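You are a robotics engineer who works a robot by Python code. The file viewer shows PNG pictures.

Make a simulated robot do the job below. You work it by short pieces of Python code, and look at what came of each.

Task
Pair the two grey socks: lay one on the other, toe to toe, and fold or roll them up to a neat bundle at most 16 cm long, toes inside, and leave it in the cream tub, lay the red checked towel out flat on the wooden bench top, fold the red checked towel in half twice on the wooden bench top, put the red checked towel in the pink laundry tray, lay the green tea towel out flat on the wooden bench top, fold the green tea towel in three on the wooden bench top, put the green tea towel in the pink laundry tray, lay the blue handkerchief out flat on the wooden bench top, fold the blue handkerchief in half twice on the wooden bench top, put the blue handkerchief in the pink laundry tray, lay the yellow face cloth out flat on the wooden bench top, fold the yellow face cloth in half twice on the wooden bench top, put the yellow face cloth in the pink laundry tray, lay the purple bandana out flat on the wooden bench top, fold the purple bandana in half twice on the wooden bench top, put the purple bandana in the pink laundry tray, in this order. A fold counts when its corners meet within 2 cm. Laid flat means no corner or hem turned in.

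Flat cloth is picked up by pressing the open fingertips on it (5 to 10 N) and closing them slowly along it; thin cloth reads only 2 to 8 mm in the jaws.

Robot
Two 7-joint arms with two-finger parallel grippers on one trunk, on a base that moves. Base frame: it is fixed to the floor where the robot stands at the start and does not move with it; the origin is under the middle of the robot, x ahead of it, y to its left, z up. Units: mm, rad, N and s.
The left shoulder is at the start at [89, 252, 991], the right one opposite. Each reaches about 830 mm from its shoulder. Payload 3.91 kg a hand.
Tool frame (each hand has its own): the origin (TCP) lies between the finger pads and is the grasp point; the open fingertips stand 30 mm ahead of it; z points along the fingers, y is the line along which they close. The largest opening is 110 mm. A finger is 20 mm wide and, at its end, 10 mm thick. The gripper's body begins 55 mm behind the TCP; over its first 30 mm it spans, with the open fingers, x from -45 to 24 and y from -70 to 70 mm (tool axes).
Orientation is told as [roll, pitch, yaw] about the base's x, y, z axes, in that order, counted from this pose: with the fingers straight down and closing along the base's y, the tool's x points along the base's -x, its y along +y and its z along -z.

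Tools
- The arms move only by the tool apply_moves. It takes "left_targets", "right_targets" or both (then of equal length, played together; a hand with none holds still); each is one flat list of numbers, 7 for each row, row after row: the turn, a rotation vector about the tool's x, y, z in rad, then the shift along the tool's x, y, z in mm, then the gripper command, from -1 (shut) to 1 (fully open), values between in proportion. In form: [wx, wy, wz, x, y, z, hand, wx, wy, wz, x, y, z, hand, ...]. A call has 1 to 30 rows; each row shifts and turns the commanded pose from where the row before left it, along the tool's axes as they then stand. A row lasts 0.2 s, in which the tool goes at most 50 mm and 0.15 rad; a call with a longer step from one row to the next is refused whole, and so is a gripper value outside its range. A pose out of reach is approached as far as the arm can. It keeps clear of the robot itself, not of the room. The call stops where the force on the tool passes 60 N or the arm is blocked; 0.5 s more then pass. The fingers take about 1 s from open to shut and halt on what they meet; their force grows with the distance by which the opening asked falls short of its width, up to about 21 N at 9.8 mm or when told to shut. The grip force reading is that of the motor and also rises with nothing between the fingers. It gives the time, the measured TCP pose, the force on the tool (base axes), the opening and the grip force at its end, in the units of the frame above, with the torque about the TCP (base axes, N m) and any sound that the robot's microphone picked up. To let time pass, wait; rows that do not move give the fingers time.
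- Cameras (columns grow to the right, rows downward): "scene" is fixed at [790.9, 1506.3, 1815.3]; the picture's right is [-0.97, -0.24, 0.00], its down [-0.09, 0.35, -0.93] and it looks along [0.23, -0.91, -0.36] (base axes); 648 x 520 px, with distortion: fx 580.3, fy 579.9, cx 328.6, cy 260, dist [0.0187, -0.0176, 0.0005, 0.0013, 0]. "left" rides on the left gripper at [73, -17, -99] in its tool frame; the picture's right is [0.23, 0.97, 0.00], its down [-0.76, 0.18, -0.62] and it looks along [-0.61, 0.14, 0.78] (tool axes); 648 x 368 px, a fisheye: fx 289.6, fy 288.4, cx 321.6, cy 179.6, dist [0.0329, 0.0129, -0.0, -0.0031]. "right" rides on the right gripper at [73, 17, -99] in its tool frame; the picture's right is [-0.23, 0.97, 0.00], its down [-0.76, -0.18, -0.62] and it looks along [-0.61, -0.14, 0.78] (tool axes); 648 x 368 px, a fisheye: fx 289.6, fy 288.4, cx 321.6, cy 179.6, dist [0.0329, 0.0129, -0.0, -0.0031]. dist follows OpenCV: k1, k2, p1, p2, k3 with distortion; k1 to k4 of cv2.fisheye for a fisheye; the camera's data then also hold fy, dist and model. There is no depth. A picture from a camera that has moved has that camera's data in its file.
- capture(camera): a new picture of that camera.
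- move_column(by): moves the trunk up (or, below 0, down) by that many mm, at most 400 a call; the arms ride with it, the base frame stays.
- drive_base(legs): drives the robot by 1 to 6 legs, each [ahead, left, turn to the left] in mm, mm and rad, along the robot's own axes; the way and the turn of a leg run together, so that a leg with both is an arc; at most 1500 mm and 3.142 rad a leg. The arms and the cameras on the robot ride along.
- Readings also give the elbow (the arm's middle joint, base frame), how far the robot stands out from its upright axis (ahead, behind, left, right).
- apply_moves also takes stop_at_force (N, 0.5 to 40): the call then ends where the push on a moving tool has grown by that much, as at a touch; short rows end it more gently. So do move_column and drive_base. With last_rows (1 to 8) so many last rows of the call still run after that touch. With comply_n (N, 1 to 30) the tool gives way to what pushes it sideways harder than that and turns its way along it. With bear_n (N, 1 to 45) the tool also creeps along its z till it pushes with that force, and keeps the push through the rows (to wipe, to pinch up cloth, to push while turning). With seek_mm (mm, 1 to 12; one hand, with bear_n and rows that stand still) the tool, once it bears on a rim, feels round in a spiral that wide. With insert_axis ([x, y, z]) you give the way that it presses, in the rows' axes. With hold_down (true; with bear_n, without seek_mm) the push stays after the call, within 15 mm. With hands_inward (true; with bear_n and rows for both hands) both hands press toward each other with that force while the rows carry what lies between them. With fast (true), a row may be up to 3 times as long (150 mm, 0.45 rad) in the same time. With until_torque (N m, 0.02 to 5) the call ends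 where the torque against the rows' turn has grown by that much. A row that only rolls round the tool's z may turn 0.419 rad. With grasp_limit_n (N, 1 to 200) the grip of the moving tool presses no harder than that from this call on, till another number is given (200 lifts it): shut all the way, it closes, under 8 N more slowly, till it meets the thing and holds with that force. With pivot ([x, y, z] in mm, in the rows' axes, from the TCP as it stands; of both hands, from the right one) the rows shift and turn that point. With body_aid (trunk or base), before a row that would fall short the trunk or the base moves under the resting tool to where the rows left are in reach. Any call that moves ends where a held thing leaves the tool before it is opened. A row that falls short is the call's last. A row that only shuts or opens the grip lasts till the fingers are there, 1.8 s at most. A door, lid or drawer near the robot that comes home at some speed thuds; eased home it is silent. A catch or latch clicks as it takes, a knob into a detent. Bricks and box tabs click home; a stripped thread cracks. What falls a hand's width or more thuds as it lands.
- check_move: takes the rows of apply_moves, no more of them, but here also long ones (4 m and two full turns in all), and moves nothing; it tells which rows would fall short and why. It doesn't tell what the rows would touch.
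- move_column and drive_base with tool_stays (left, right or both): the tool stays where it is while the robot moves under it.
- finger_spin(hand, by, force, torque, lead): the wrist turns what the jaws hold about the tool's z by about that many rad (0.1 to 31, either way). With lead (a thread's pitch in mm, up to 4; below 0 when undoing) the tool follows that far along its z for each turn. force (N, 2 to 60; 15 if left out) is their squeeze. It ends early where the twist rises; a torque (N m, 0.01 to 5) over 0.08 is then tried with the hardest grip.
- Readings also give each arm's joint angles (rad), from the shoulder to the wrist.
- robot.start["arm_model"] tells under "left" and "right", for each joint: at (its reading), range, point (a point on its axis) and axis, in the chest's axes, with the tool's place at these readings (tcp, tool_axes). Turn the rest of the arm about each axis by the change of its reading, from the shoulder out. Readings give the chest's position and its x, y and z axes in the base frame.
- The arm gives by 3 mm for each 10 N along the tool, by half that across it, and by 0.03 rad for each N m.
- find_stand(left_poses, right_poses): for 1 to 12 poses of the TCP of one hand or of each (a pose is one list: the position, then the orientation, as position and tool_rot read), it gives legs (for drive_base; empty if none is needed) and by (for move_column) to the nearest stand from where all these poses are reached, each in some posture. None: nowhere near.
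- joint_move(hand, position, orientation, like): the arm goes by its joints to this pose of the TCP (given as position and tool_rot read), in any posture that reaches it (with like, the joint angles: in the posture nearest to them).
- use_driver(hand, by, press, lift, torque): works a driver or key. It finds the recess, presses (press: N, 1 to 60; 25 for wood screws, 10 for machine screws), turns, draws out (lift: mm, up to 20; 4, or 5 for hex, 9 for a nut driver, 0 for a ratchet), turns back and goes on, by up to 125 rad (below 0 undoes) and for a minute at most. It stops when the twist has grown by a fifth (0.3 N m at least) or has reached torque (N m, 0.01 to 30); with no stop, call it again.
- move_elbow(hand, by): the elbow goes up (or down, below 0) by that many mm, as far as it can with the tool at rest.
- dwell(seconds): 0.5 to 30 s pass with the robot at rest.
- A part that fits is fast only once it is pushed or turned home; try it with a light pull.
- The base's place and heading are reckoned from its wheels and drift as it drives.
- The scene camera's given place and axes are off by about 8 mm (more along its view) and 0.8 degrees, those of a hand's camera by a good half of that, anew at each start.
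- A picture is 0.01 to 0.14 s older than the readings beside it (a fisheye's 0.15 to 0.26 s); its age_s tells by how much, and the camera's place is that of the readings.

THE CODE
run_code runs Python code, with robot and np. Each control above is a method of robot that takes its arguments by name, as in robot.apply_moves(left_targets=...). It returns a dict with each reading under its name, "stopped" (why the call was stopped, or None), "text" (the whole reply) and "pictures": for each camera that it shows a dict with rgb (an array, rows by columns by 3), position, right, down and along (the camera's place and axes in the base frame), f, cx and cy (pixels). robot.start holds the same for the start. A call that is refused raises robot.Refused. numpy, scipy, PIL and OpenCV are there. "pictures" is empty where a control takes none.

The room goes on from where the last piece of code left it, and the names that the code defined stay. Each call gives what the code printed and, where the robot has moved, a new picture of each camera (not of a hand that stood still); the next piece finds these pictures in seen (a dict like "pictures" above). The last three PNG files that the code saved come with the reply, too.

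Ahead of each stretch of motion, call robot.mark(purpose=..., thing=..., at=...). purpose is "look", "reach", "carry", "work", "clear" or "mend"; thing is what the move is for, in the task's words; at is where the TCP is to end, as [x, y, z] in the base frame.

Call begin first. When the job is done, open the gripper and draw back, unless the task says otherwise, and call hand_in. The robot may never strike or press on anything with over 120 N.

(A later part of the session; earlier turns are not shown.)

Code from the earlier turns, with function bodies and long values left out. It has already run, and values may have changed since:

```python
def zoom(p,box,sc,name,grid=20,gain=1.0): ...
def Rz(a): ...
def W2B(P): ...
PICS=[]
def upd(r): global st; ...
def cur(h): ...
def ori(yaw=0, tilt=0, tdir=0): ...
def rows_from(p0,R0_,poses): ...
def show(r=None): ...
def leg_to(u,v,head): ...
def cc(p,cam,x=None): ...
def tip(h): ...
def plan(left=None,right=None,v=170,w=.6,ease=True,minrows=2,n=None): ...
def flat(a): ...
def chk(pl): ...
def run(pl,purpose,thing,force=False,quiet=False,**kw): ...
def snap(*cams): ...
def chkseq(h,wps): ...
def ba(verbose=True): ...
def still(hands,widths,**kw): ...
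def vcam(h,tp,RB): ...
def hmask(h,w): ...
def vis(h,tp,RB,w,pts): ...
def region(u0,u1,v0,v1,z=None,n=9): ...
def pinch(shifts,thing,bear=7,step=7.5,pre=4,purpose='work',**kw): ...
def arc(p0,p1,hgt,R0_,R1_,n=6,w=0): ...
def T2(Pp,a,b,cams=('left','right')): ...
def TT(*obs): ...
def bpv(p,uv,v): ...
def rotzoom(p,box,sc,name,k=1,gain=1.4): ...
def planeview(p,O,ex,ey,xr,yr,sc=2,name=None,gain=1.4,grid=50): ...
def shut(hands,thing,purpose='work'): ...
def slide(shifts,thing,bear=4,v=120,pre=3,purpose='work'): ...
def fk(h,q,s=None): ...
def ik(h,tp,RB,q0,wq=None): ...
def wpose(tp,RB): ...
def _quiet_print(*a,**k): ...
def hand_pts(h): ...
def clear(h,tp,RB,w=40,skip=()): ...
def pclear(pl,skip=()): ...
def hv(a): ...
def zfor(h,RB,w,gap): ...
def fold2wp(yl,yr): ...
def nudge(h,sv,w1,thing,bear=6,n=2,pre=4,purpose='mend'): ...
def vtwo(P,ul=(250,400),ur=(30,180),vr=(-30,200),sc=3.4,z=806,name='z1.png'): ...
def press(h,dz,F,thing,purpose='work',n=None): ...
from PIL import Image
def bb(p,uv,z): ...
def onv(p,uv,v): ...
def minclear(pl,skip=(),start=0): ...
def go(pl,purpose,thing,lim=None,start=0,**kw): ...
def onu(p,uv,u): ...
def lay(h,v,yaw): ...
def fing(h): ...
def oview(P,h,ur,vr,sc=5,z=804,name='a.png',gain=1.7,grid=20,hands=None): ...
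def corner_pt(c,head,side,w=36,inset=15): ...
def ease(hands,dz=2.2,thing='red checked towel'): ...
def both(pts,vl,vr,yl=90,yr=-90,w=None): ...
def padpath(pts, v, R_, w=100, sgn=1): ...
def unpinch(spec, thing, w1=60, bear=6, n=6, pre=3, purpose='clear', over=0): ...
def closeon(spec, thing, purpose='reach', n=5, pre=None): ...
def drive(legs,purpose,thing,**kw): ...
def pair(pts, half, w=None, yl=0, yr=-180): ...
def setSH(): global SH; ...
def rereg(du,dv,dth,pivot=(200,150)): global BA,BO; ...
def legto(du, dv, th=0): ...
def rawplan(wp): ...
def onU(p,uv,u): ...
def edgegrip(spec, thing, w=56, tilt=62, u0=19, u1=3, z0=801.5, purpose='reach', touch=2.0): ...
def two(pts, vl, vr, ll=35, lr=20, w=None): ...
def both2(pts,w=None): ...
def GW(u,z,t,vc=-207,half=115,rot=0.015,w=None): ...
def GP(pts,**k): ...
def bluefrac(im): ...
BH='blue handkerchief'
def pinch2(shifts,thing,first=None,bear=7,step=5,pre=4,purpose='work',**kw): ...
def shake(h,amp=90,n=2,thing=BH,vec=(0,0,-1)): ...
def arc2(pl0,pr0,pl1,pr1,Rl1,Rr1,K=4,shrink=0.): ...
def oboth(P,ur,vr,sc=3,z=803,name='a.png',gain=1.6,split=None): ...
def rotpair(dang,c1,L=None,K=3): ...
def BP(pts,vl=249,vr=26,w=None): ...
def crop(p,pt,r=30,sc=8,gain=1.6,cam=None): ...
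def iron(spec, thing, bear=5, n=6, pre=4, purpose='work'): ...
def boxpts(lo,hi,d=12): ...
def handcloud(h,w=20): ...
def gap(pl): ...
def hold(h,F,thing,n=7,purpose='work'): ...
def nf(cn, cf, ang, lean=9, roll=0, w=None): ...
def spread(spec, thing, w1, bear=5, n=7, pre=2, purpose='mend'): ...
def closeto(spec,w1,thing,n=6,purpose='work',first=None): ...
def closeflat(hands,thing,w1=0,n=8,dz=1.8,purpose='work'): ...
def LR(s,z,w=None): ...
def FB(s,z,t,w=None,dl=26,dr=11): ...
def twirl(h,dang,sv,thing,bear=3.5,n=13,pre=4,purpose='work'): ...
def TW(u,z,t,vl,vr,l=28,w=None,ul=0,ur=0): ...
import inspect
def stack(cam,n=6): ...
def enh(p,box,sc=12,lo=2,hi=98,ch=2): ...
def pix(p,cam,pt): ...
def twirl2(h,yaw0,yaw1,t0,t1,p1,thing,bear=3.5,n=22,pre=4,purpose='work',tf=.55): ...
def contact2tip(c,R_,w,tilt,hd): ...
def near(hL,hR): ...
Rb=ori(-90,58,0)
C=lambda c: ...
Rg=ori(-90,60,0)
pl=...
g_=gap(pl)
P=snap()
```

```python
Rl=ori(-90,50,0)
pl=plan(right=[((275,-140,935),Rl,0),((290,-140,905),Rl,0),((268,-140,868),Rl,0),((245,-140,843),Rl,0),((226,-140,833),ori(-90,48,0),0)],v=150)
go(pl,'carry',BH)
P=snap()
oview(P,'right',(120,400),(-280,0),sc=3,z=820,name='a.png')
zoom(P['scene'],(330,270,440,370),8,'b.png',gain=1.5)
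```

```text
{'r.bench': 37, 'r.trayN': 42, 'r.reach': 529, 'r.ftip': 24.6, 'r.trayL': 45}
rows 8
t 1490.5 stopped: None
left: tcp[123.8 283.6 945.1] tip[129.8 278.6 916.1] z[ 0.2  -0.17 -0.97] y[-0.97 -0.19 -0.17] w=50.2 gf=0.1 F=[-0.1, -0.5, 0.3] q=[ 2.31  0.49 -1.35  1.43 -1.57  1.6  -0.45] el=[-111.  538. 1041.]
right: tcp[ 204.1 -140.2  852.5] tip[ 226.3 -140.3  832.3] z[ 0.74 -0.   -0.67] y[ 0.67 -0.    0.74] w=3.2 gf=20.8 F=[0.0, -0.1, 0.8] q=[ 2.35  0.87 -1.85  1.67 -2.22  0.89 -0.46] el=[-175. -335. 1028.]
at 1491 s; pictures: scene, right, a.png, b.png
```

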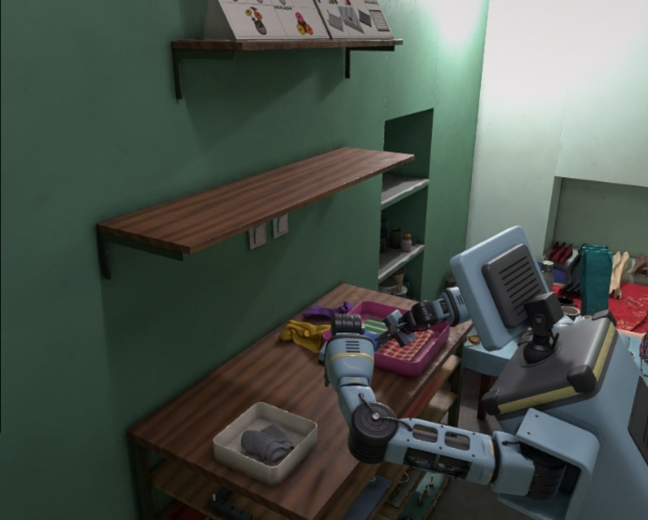

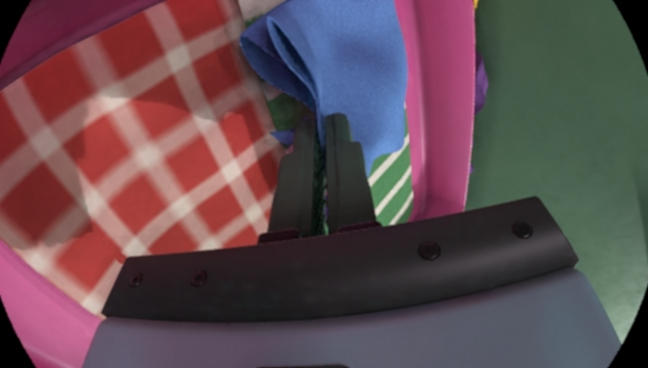

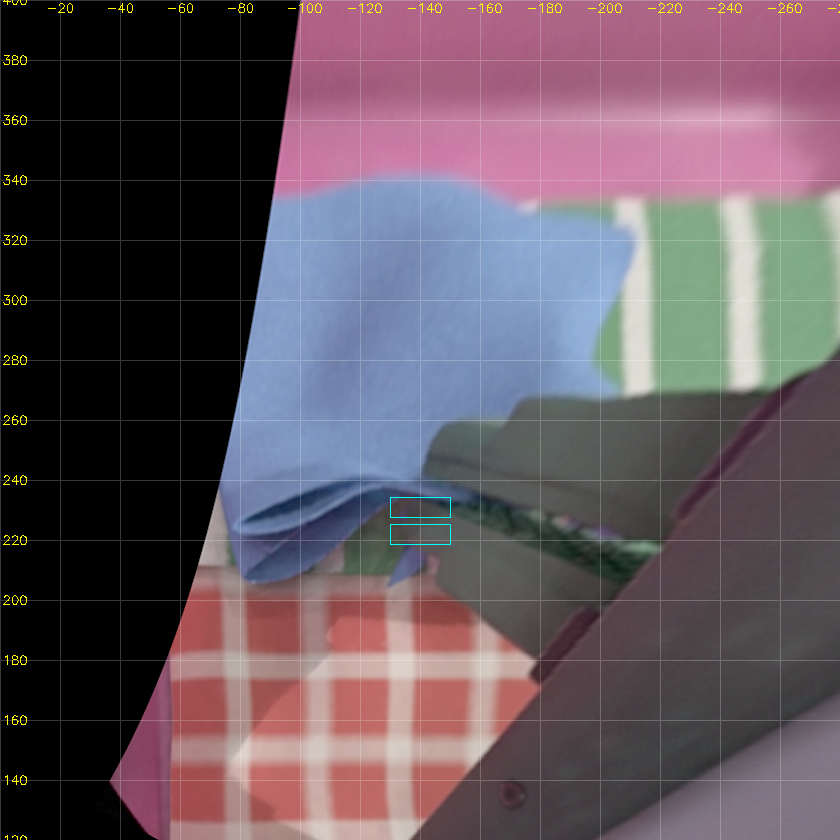

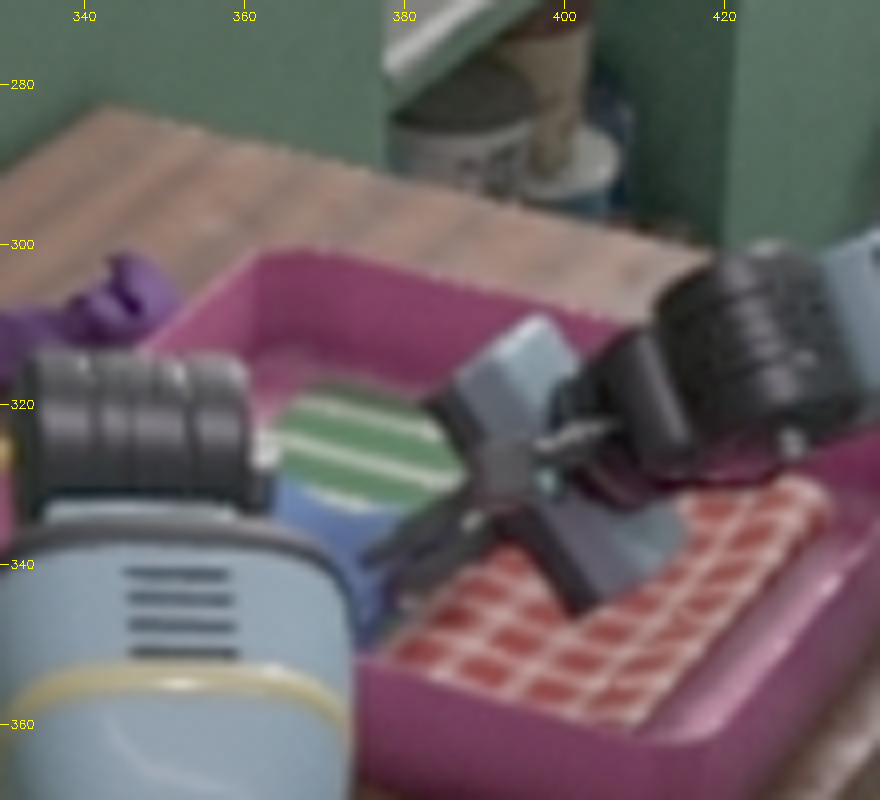

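```python
pr_=stack('right',4)
zoom(pr_,(225,0,425,200),5,'a.png',gain=2.0,grid=10)
zoom(PICS[-2][0]['right'],(215,0,395,240),4,'b.png',gain=2.0,grid=10)
c=W2B(pr_['position']);print(c)
for z in(815,822,830,840): 
    print(z,bb(pr_,'right',(270,135),z) if False else '')
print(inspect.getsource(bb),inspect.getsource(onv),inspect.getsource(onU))
```

```text
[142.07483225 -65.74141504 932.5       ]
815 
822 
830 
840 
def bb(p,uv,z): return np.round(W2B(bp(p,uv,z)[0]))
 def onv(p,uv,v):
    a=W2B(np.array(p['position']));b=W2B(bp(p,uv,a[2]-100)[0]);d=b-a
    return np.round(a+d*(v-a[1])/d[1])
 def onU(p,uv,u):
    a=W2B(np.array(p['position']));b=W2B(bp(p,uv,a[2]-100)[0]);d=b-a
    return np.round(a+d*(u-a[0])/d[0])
at 1491 s; pictures: a.png, b.png
```

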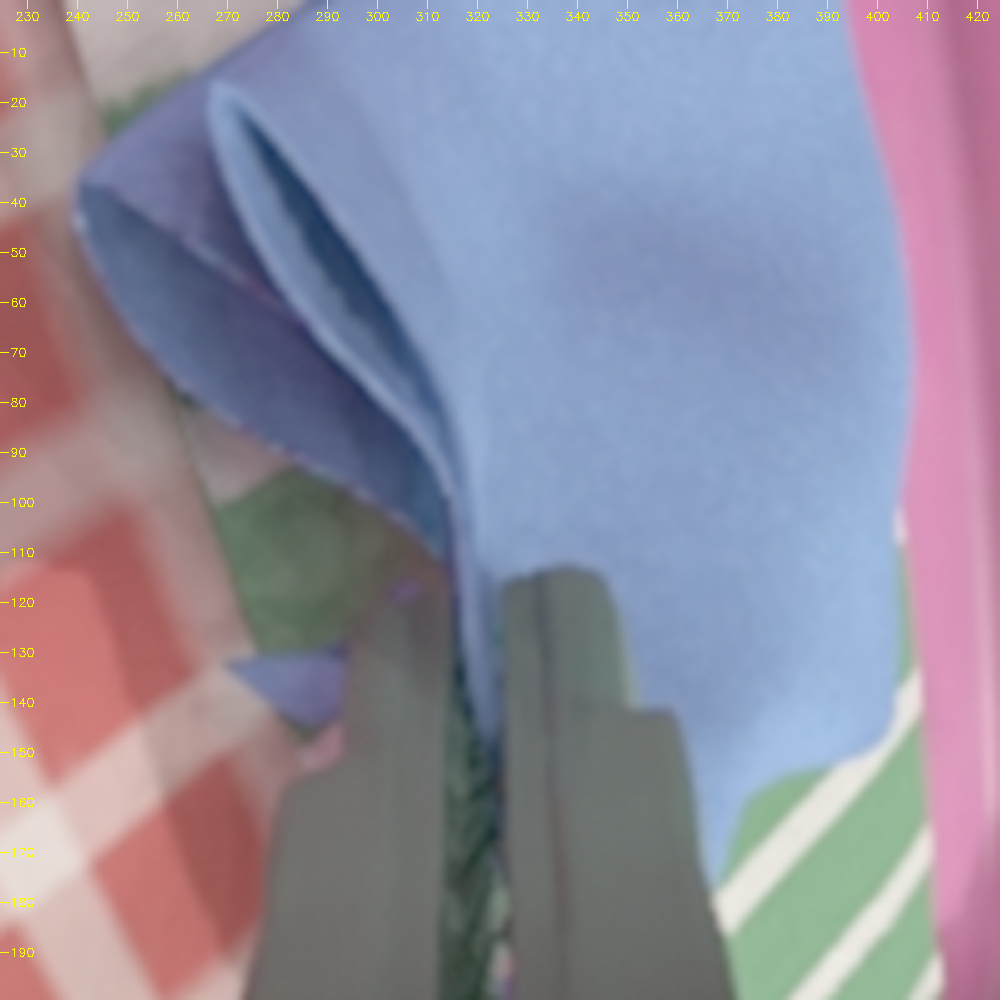

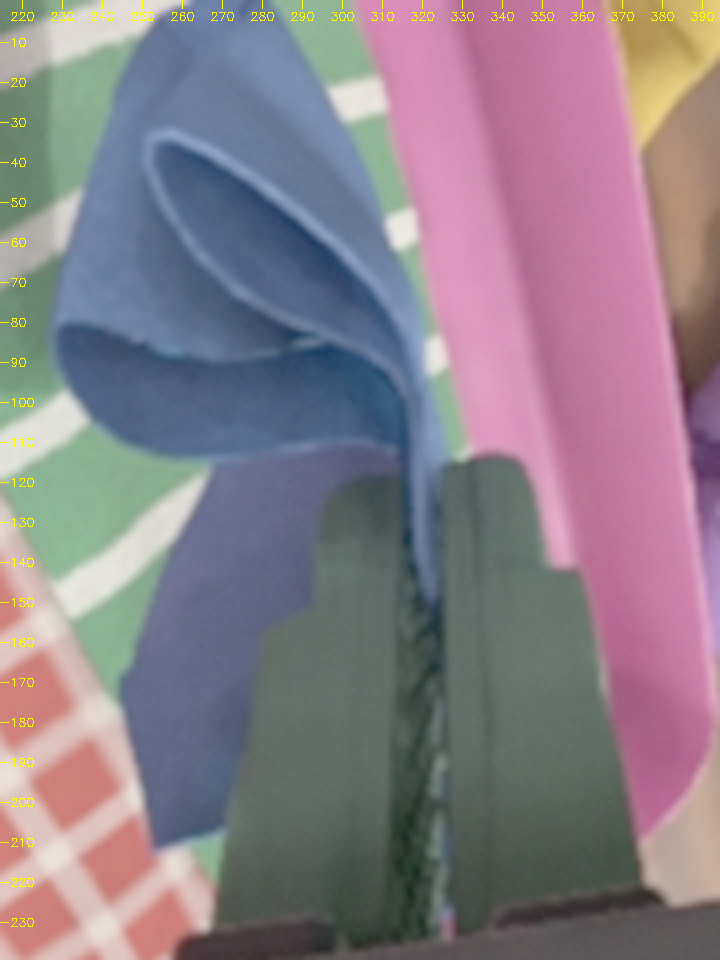

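```python
def rollz(R_,a): return R_@Rz(np.radians(a))
Rl=ori(-90,50,0);R2=rollz(Rl,24)
pl=plan(right=[((240,-150,880),rollz(Rl,6),0),((262,-205,918),rollz(Rl,18),0),((276,-238,897),R2,0),((258,-236,862),R2,0),((244,-212,843),R2,0),((232,-170,836),rollz(Rl,20),0),((224,-146,834),rollz(ori(-90,49,0),10),0),((221,-143,831),ori(-90,48,0),0)],v=150,w=.7)
go(pl,'mend',BH)
P=snap()
oview(P,'right',(120,400),(-280,0),sc=3,z=818,name='a.png')
zoom(P['right'],(225,0,425,200),5,'b.png',gain=2.0,grid=10)
zoom(P['scene'],(330,270,440,370),8,'c.png',gain=1.5)
```

```text
{'r.bench': 29, 'r.trayN': 31, 'r.reach': 528, 'r.ftip': 22.6, 'r.trayL': 43}
rows 14
t 1493.6 stopped: None
left: tcp[123.7 283.5 945.1] tip[129.7 278.5 916.1] z[ 0.2  -0.17 -0.97] y[-0.97 -0.19 -0.17] w=50.2 gf=0.0 F=[0.2, 0.7, 0.3] q=[ 2.33  0.49 -1.36  1.43 -1.56  1.6  -0.45] el=[-107.  539. 1041.]
right: tcp[ 199.1 -142.1  850.7] tip[ 221.4 -142.   830.6] z[ 0.74  0.   -0.67] y[ 0.67 -0.    0.74] w=3.2 gf=21.0 F=[0.6, 0.4, -0.4] q=[ 2.34  0.89 -1.82  1.7  -2.23  0.91 -0.46] el=[-176. -340. 1020.]
at 1494 s; pictures: scene, right, a.png, b.png, c.png
```

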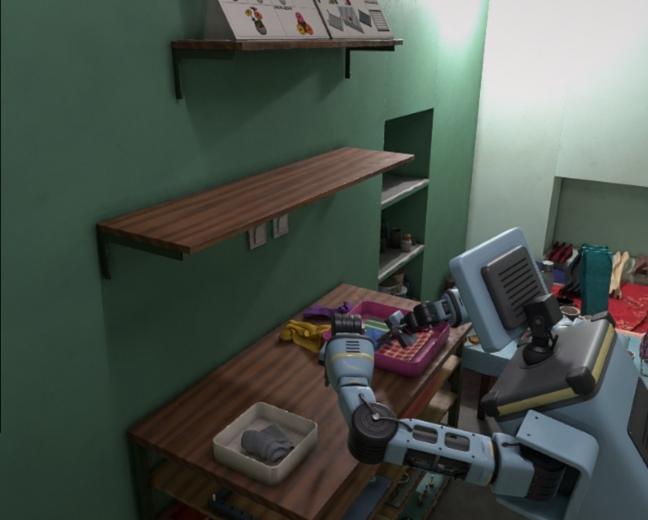

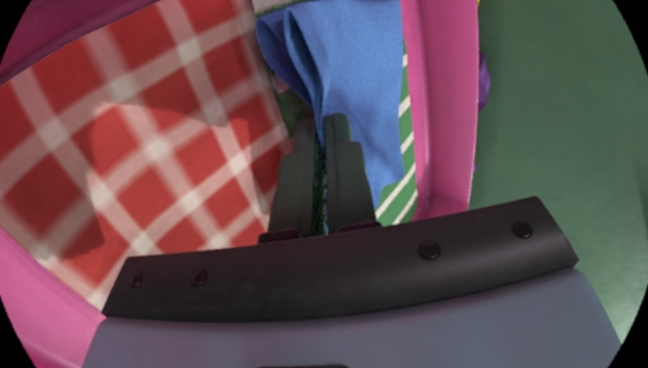

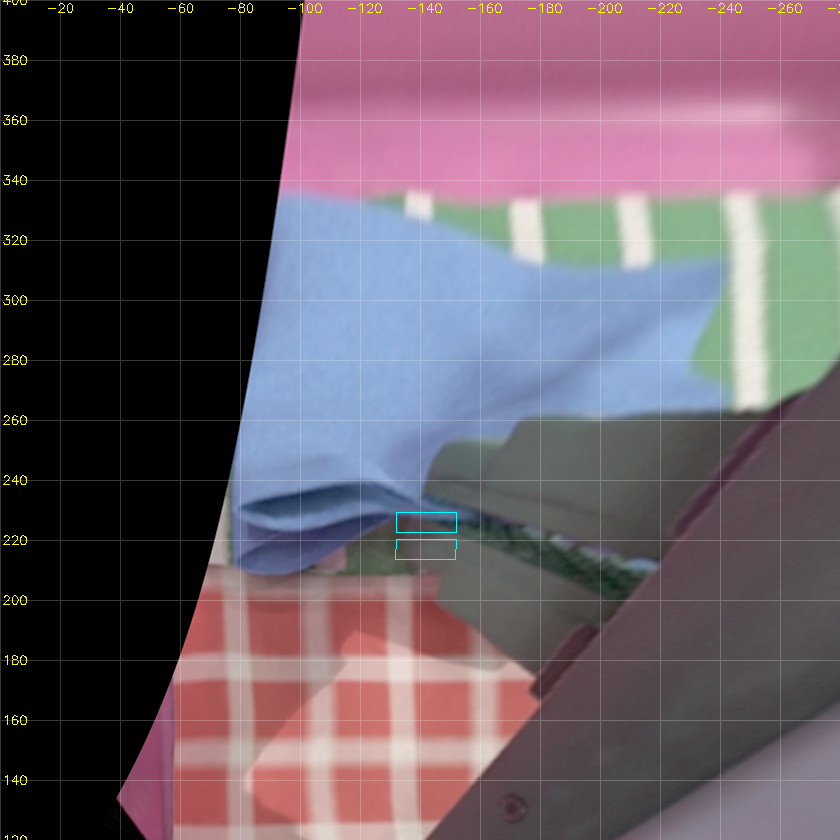

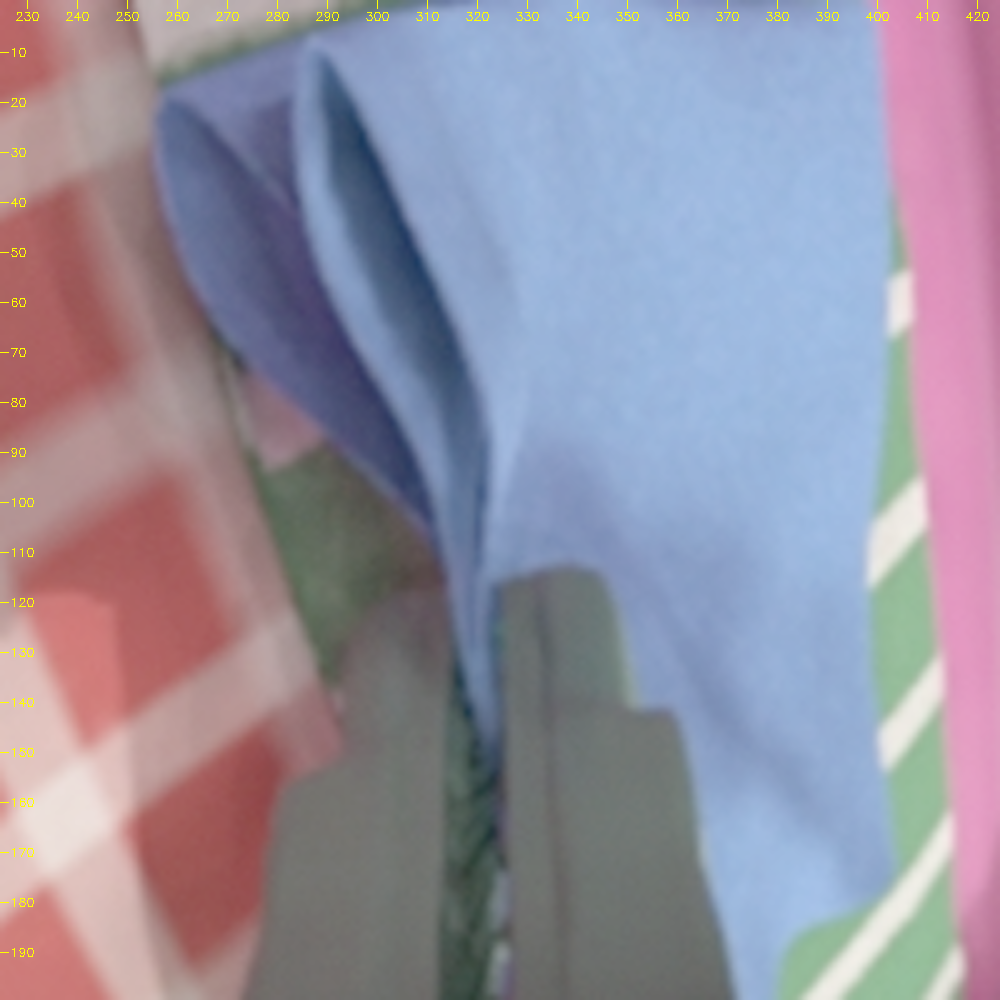

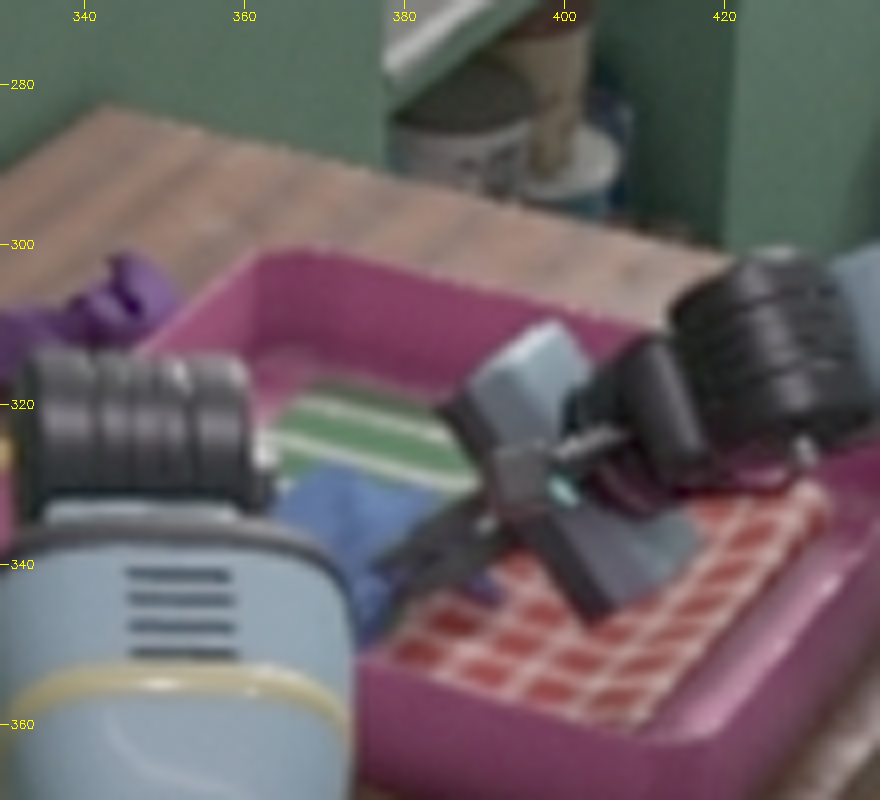

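```python
print(bb(cc(P['scene'],'scene'),(392.5,345),818))
R_=cur('right')[1];t_=tip('right');y_=R_[:,1]*np.sign(R_[2,1])
pl=plan(right=[(t_+y_*6,None,15),(t_+y_*10+[-8,0,0],None,24),(t_+y_*10+[-42,0,3],None,24),(t_+[-55,-15,45],ori(-90,40,0),30),((190,-215,925),ori(-90,28,0),40)],v=110)
go(pl,'clear',BH)
P=snap()
oview(P,'right',(120,400),(-300,-20),sc=3,z=818,name='a.png')
zoom(P['scene'],(330,270,440,370),8,'c.png',gain=1.5)
```

```text
[ 157. -221.  818.]
{'r.bench': 36, 'r.trayN': 17, 'r.reach': 519, 'r.ftip': 20.9, 'r.trayL': 44}
rows 10
t 1496.2 stopped: None
left: tcp[123.8 283.4 944.8] tip[129.7 278.4 915.8] z[ 0.2  -0.17 -0.97] y[-0.97 -0.19 -0.17] w=50.2 gf=0.0 F=[-0.2, -0.3, -0.5] q=[ 2.33  0.49 -1.35  1.43 -1.56  1.61 -0.45] el=[-109.  537. 1040.]
right: tcp[ 174.3 -213.   949.8] tip[ 188.4 -212.9  923.3] z[ 0.47  0.   -0.88] y[0.88 0.   0.47] w=40.2 gf=0.1 F=[-0.5, -0.7, -0.4] q=[ 2.59  0.9  -1.78  1.43 -1.6   1.28 -1.03] el=[-193. -342. 1071.]
at 1496 s; pictures: scene, right, a.png, c.png
```

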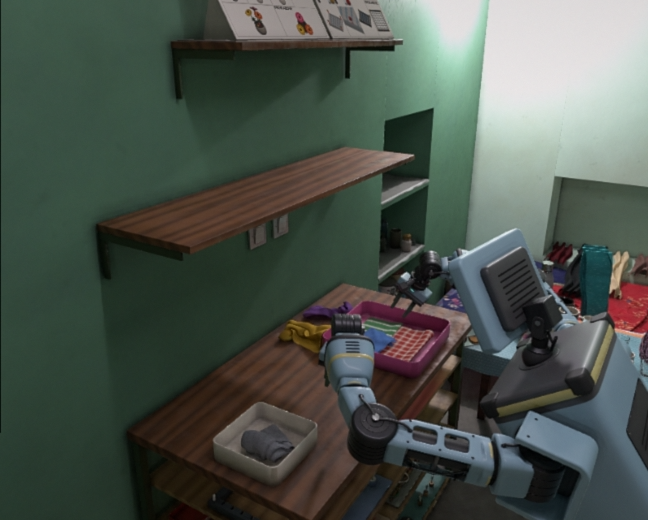

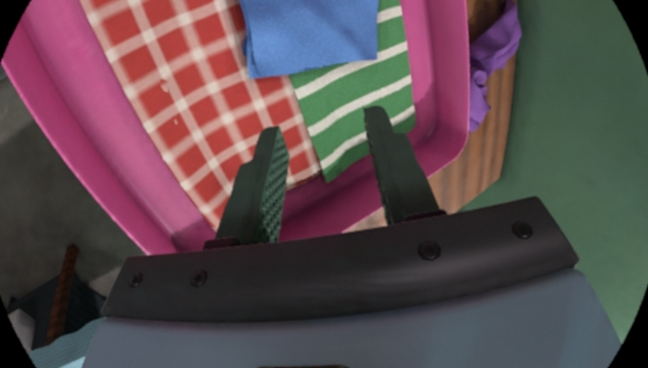

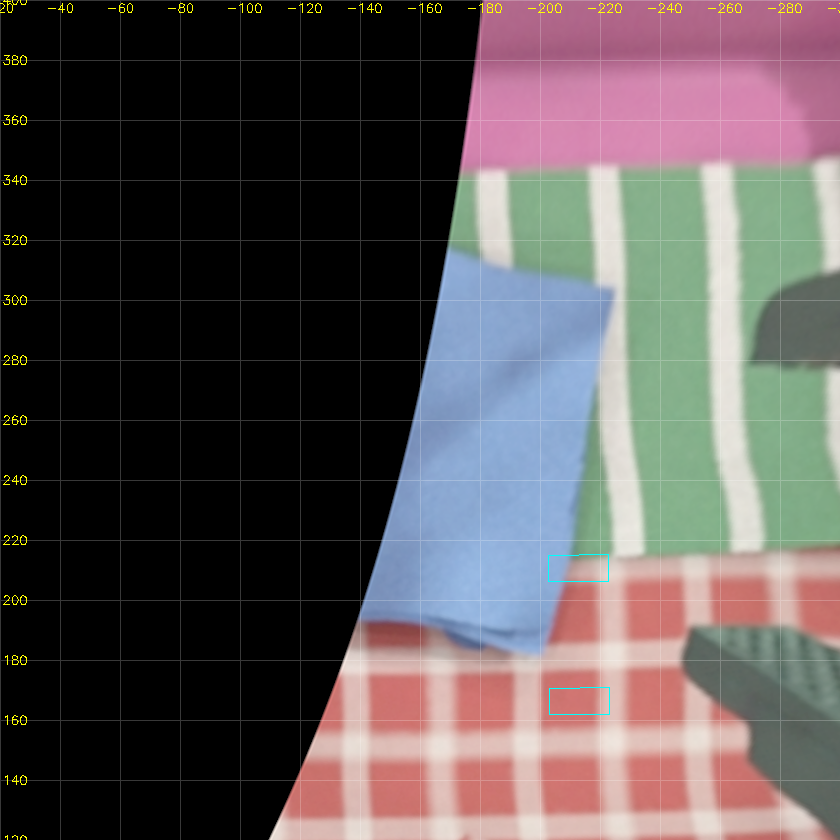

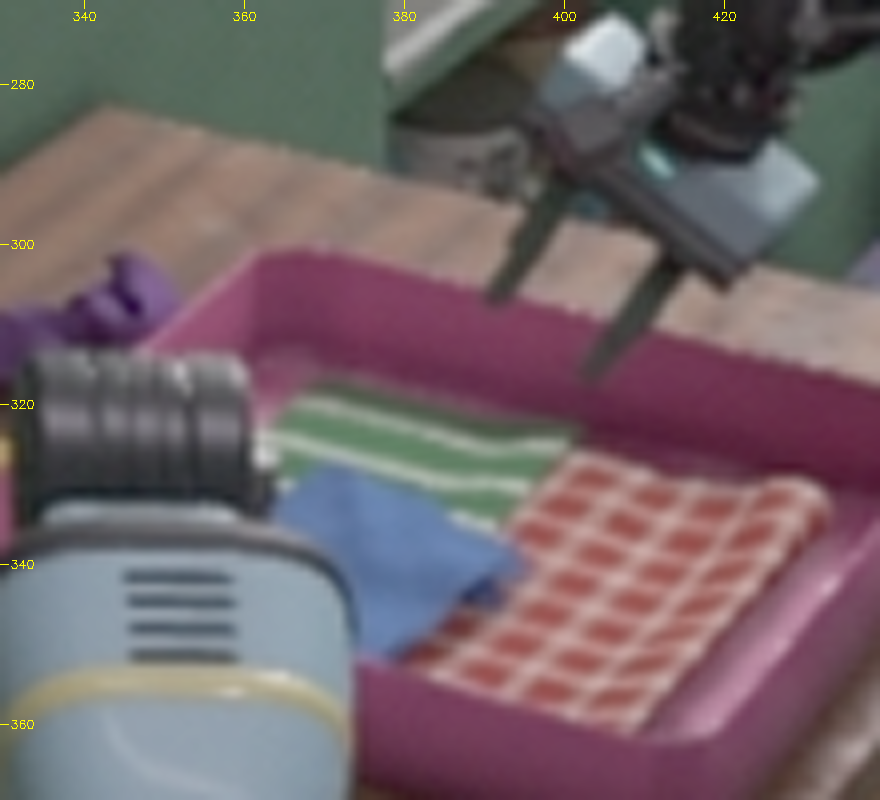

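```python
pr_=stack('right',6);ps_=stack('scene',6)
zoom(pr_,(225,0,305,95),10,'a.png',gain=1.8,grid=10)
zoom(ps_,(365,325,405,358),24,'b.png',gain=1.8,grid=5)
print(W2B(pr_['position']))
```

```text
[ 142.87602443 -140.59465873 1046.7       ]
at 1496 s; pictures: a.png, b.png
```

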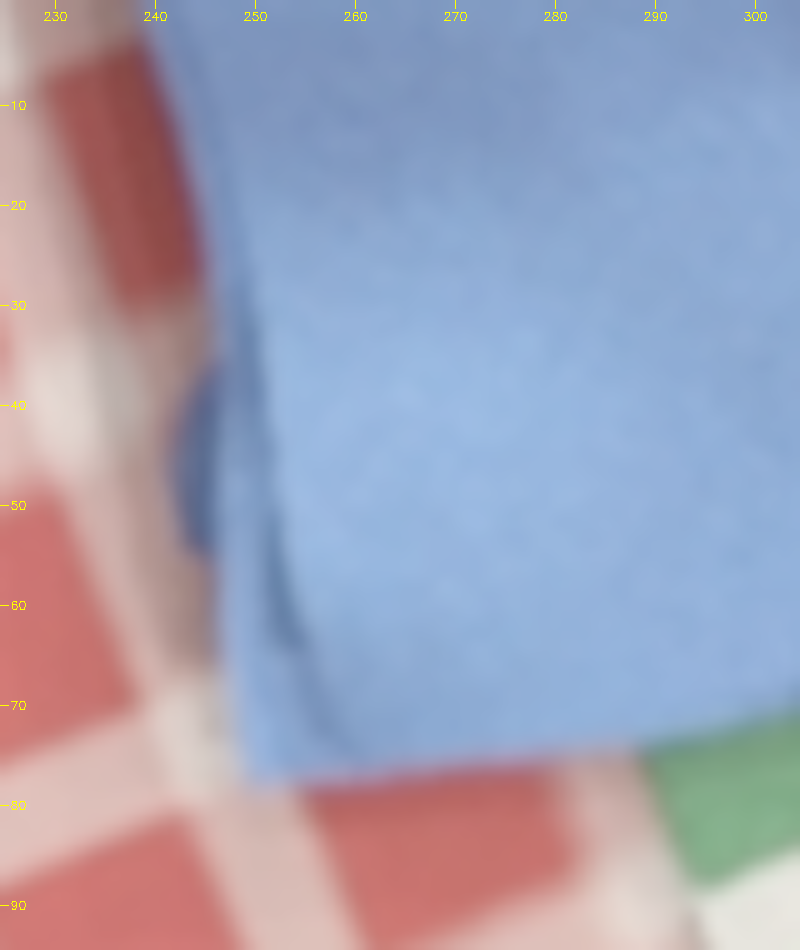

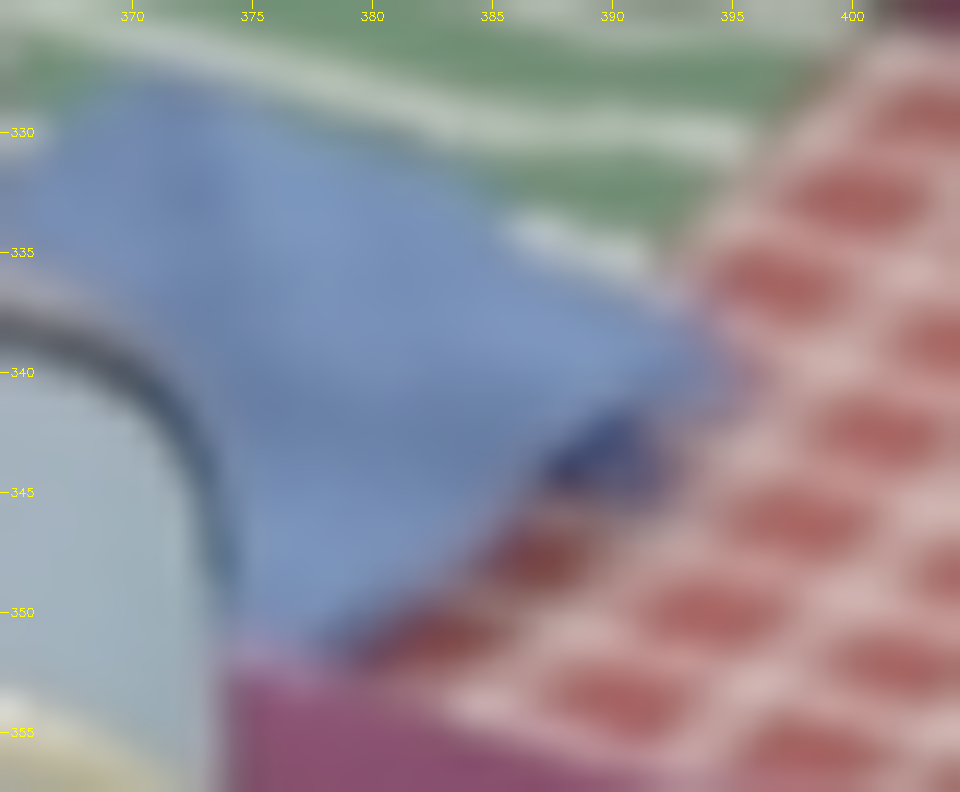

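```python
pl=plan(right=[((205,-200,895),ori(-45,34,0),40),((216,-186,856),ori(-3,42,0),40)],v=130,w=.68)
go(pl,'look',BH)
P=snap()
pr_=stack('right',4)
Image.fromarray(crop(pr_,(186,-175,822),r=90,sc=6,cam='right',gain=1.8)).save('a.png')
oview(P,'right',(120,400),(-300,-20),sc=3,z=818,name='b.png')
```

```text
{'r.reach': 516, 'r.ftip': 47.3, 'r.trayN': 36}
rows 13
t 1499.0 stopped: None
left: tcp[123.7 283.5 945. ] tip[129.7 278.5 916. ] z[ 0.2  -0.17 -0.97] y[-0.97 -0.19 -0.17] w=50.2 gf=0.1 F=[0.0, 0.6, 0.7] q=[ 2.33  0.49 -1.35  1.43 -1.56  1.61 -0.45] el=[-109.  537. 1040.]
right: tcp[ 197.  -188.5  880.2] tip[ 217.  -188.5  857.9] z[ 0.67  0.   -0.74] y[0.04 1.   0.04] w=40.2 gf=0.1 F=[0.4, -0.1, -0.3] q=[ 2.48  0.94 -1.88  1.61 -1.94  0.93 -2.24] el=[-193. -348. 1046.]
at 1499 s; pictures: scene, right, a.png, b.png
```

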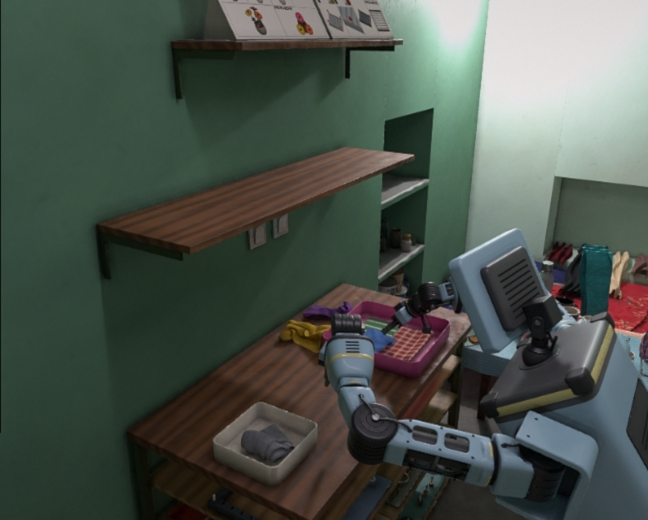

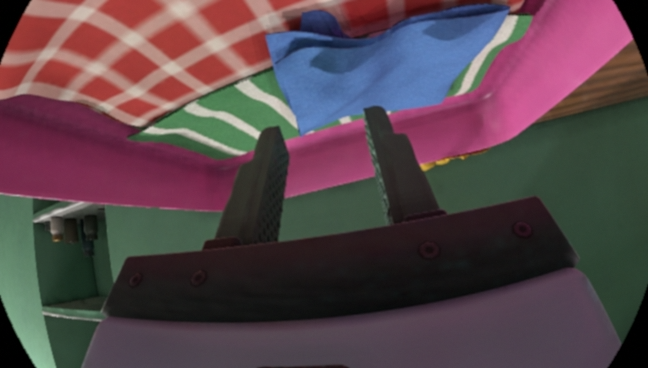

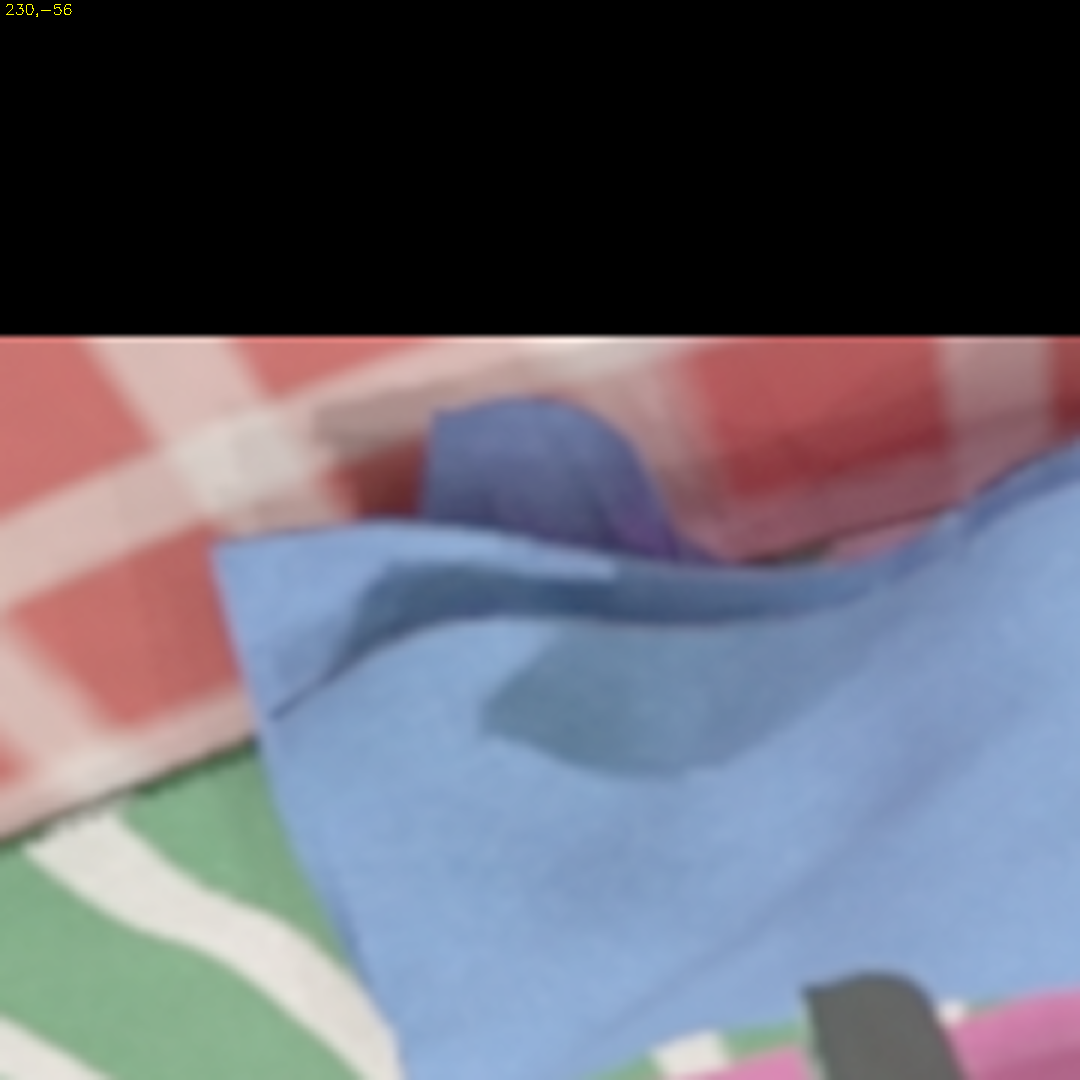

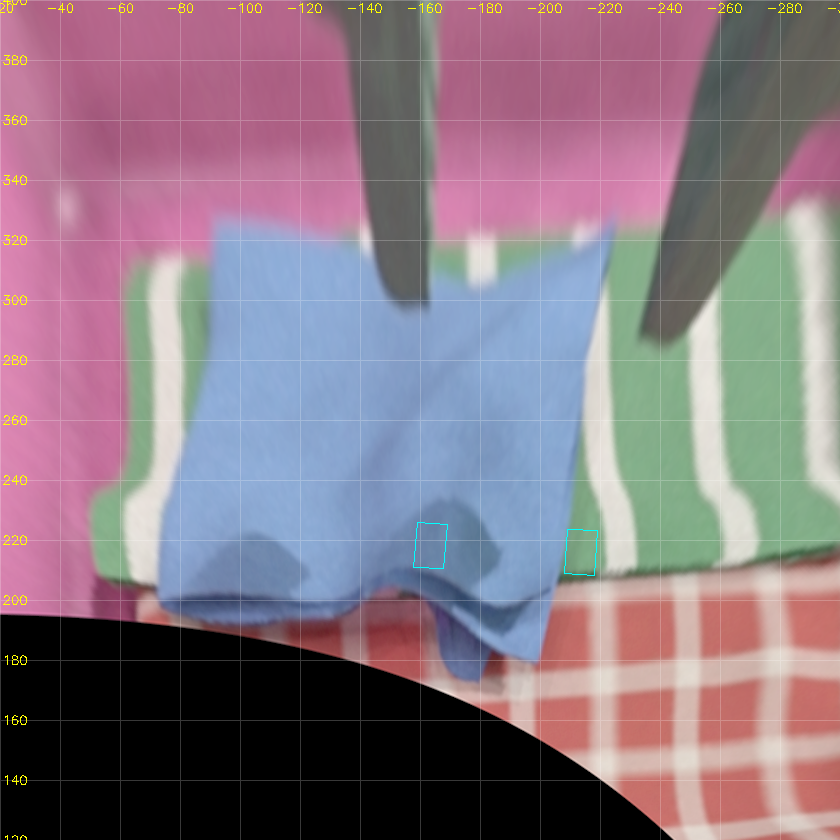

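```python
pc=cc(pr_,'right');Pt=PICS[-2][0]['right']
for q in((435,412),(520,398),(600,415),(650,490),(690,545),(740,567),(830,562),(900,545),(960,515),(1080,440),(215,545),(272,718)):
    uv=(230+q[0]/6-.5,-56+q[1]/6-.5);print(q,[onU(pc,uv,u_) for u_ in(184,192)])
print('L1',TT((pr_,'right',(230+435/6-.5,-56+412/6-.5)),(Pt,'right',(243.5,54.5))))
print('L23',TT((pr_,'right',(230+215/6-.5,-56+545/6-.5)),(Pt,'right',(249,78.5))))
print('L4',TT((pr_,'right',(230+272/6-.5,-56+718/6-.5)),(Pt,'right',(260,76))))
```

```text
(435, 412) [array([ 184., -181.,  807.]), array([ 192., -182.,  800.])]
(520, 398) [array([ 184., -174.,  808.]), array([ 192., -174.,  801.])]
(600, 415) [array([ 184., -168.,  813.]), array([ 192., -168.,  805.])]
(650, 490) [array([ 184., -166.,  821.]), array([ 192., -166.,  815.])]
(690, 545) [array([ 184., -165.,  827.]), array([ 192., -164.,  821.])]
(740, 567) [array([ 184., -161.,  831.]), array([ 192., -161.,  825.])]
(830, 562) [array([ 184., -155.,  832.]), array([ 192., -154.,  826.])]
(900, 545) [array([ 184., -150.,  832.]), array([ 192., -149.,  826.])]
(960, 515) [array([ 184., -145.,  830.]), array([ 192., -143.,  825.])]
(1080, 440) [array([ 184., -134.,  826.]), array([ 192., -132.,  820.])]
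(215, 545) [array([ 184., -200.,  814.]), array([ 192., -203.,  807.])]
(272, 718) [array([ 184., -198.,  832.]), array([ 192., -200.,  826.])]
L1 (array([ 186., -182.,  806.]), [0.9, 0.9])
L23 (array([ 182., -200.,  816.]), [0.8, 0.8])
L4 (array([ 188., -199.,  829.]), [0.2, 0.2])
at 1499 s; pictures: none, as the robot has not moved
```

```python
Ra=ori(-90,56,0)
IN=lambda u,v,z=817.5:((u+12.3,v,z+18.2),Ra,44)
pl=plan(right=[((196,-165,868),ori(-50,50,0),44),IN(172,-151,826),IN(180,-151)],v=120,w=.68)
go(pl,'mend',BH,quiet=True)
P=snap('right')
pl=plan(right=[IN(199,-151),IN(198,-170),IN(194,-195),IN(190,-222),IN(180,-232,822),((185,-228,880),ori(-90,48,0),44)],v=70)
print(minclear(pl),chk(pl));show()
zoom(P['right'],(225,0,425,200),5,'b.png',gain=2.0,grid=10)
oview(P,'right',(140,260),(-230,-90),sc=6,z=818,name='a.png')
```

```text
{'r.bench': 24, 'r.trayN': 4, 'r.reach': 481, 'r.ftip': 8.2, 'r.trayL': 37}
Traceback (most recent call last):
  File "code597", line 4, in <module>
    go(pl,'mend',BH,quiet=True)
    ~~^^^^^^^^^^^^^^^^^^^^^^^^^
  File "code257", line 14, in go
    if bad: raise RuntimeError(f'too close {bad}')
            ^^^^^^^^^^^^^^^^^^^^^^^^^^^^^^^^^^^^^^
RuntimeError: too close [(('right', 'trayN'), 4)]
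at 1499 s; pictures: none, as the robot has not moved
```

```python
Ra=ori(-90,50,0)
IN=lambda u,v,z=817:((u+14.1,v,z+16.9),Ra,44)
pl=plan(right=[((203,-165,866),ori(-50,46,0),44),IN(180,-151,828),IN(184,-151)],v=120,w=.68)
go(pl,'mend',BH,quiet=True)
P=snap('right')
pl=plan(right=[IN(199,-151),IN(198,-170),IN(194,-195),IN(190,-222),IN(184,-232,824),((190,-228,880),ori(-90,44,0),44)],v=70)
print(minclear(pl),chk(pl));show()
zoom(P['right'],(225,0,425,200),5,'b.png',gain=2.0,grid=10)
oview(P,'right',(140,260),(-230,-90),sc=6,z=818,name='a.png')
```

```text
{'r.bench': 34, 'r.trayN': 20, 'r.reach': 482, 'r.ftip': 8.4, 'r.trayL': 44}
{('right', 'bench'): 34, ('right', 'trayN'): 24, ('right', 'reach'): 461, ('right', 'ftip'): 8.4, ('right', 'trayL'): 44} every row is in reach
t 1502.3 stopped: None
left: tcp[123.7 283.5 945.1] tip[129.7 278.5 916.1] z[ 0.2  -0.17 -0.97] y[-0.97 -0.19 -0.17] w=50.2 gf=0.0 F=[-0.2, -0.5, 0.1] q=[ 2.33  0.49 -1.36  1.43 -1.56  1.6  -0.45] el=[-108.  537. 1039.]
right: tcp[ 175.4 -151.9  854.1] tip[ 198.4 -152.   834.8] z[ 0.77 -0.   -0.64] y[0.64 0.   0.77] w=44.0 gf=0.1 F=[0.9, 0.4, -0.7] q=[ 2.24  0.98 -1.68  1.82 -2.33  0.98 -0.46] el=[-199. -359. 1000.]
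at 1502 s; pictures: scene, right, b.png, a.png
```

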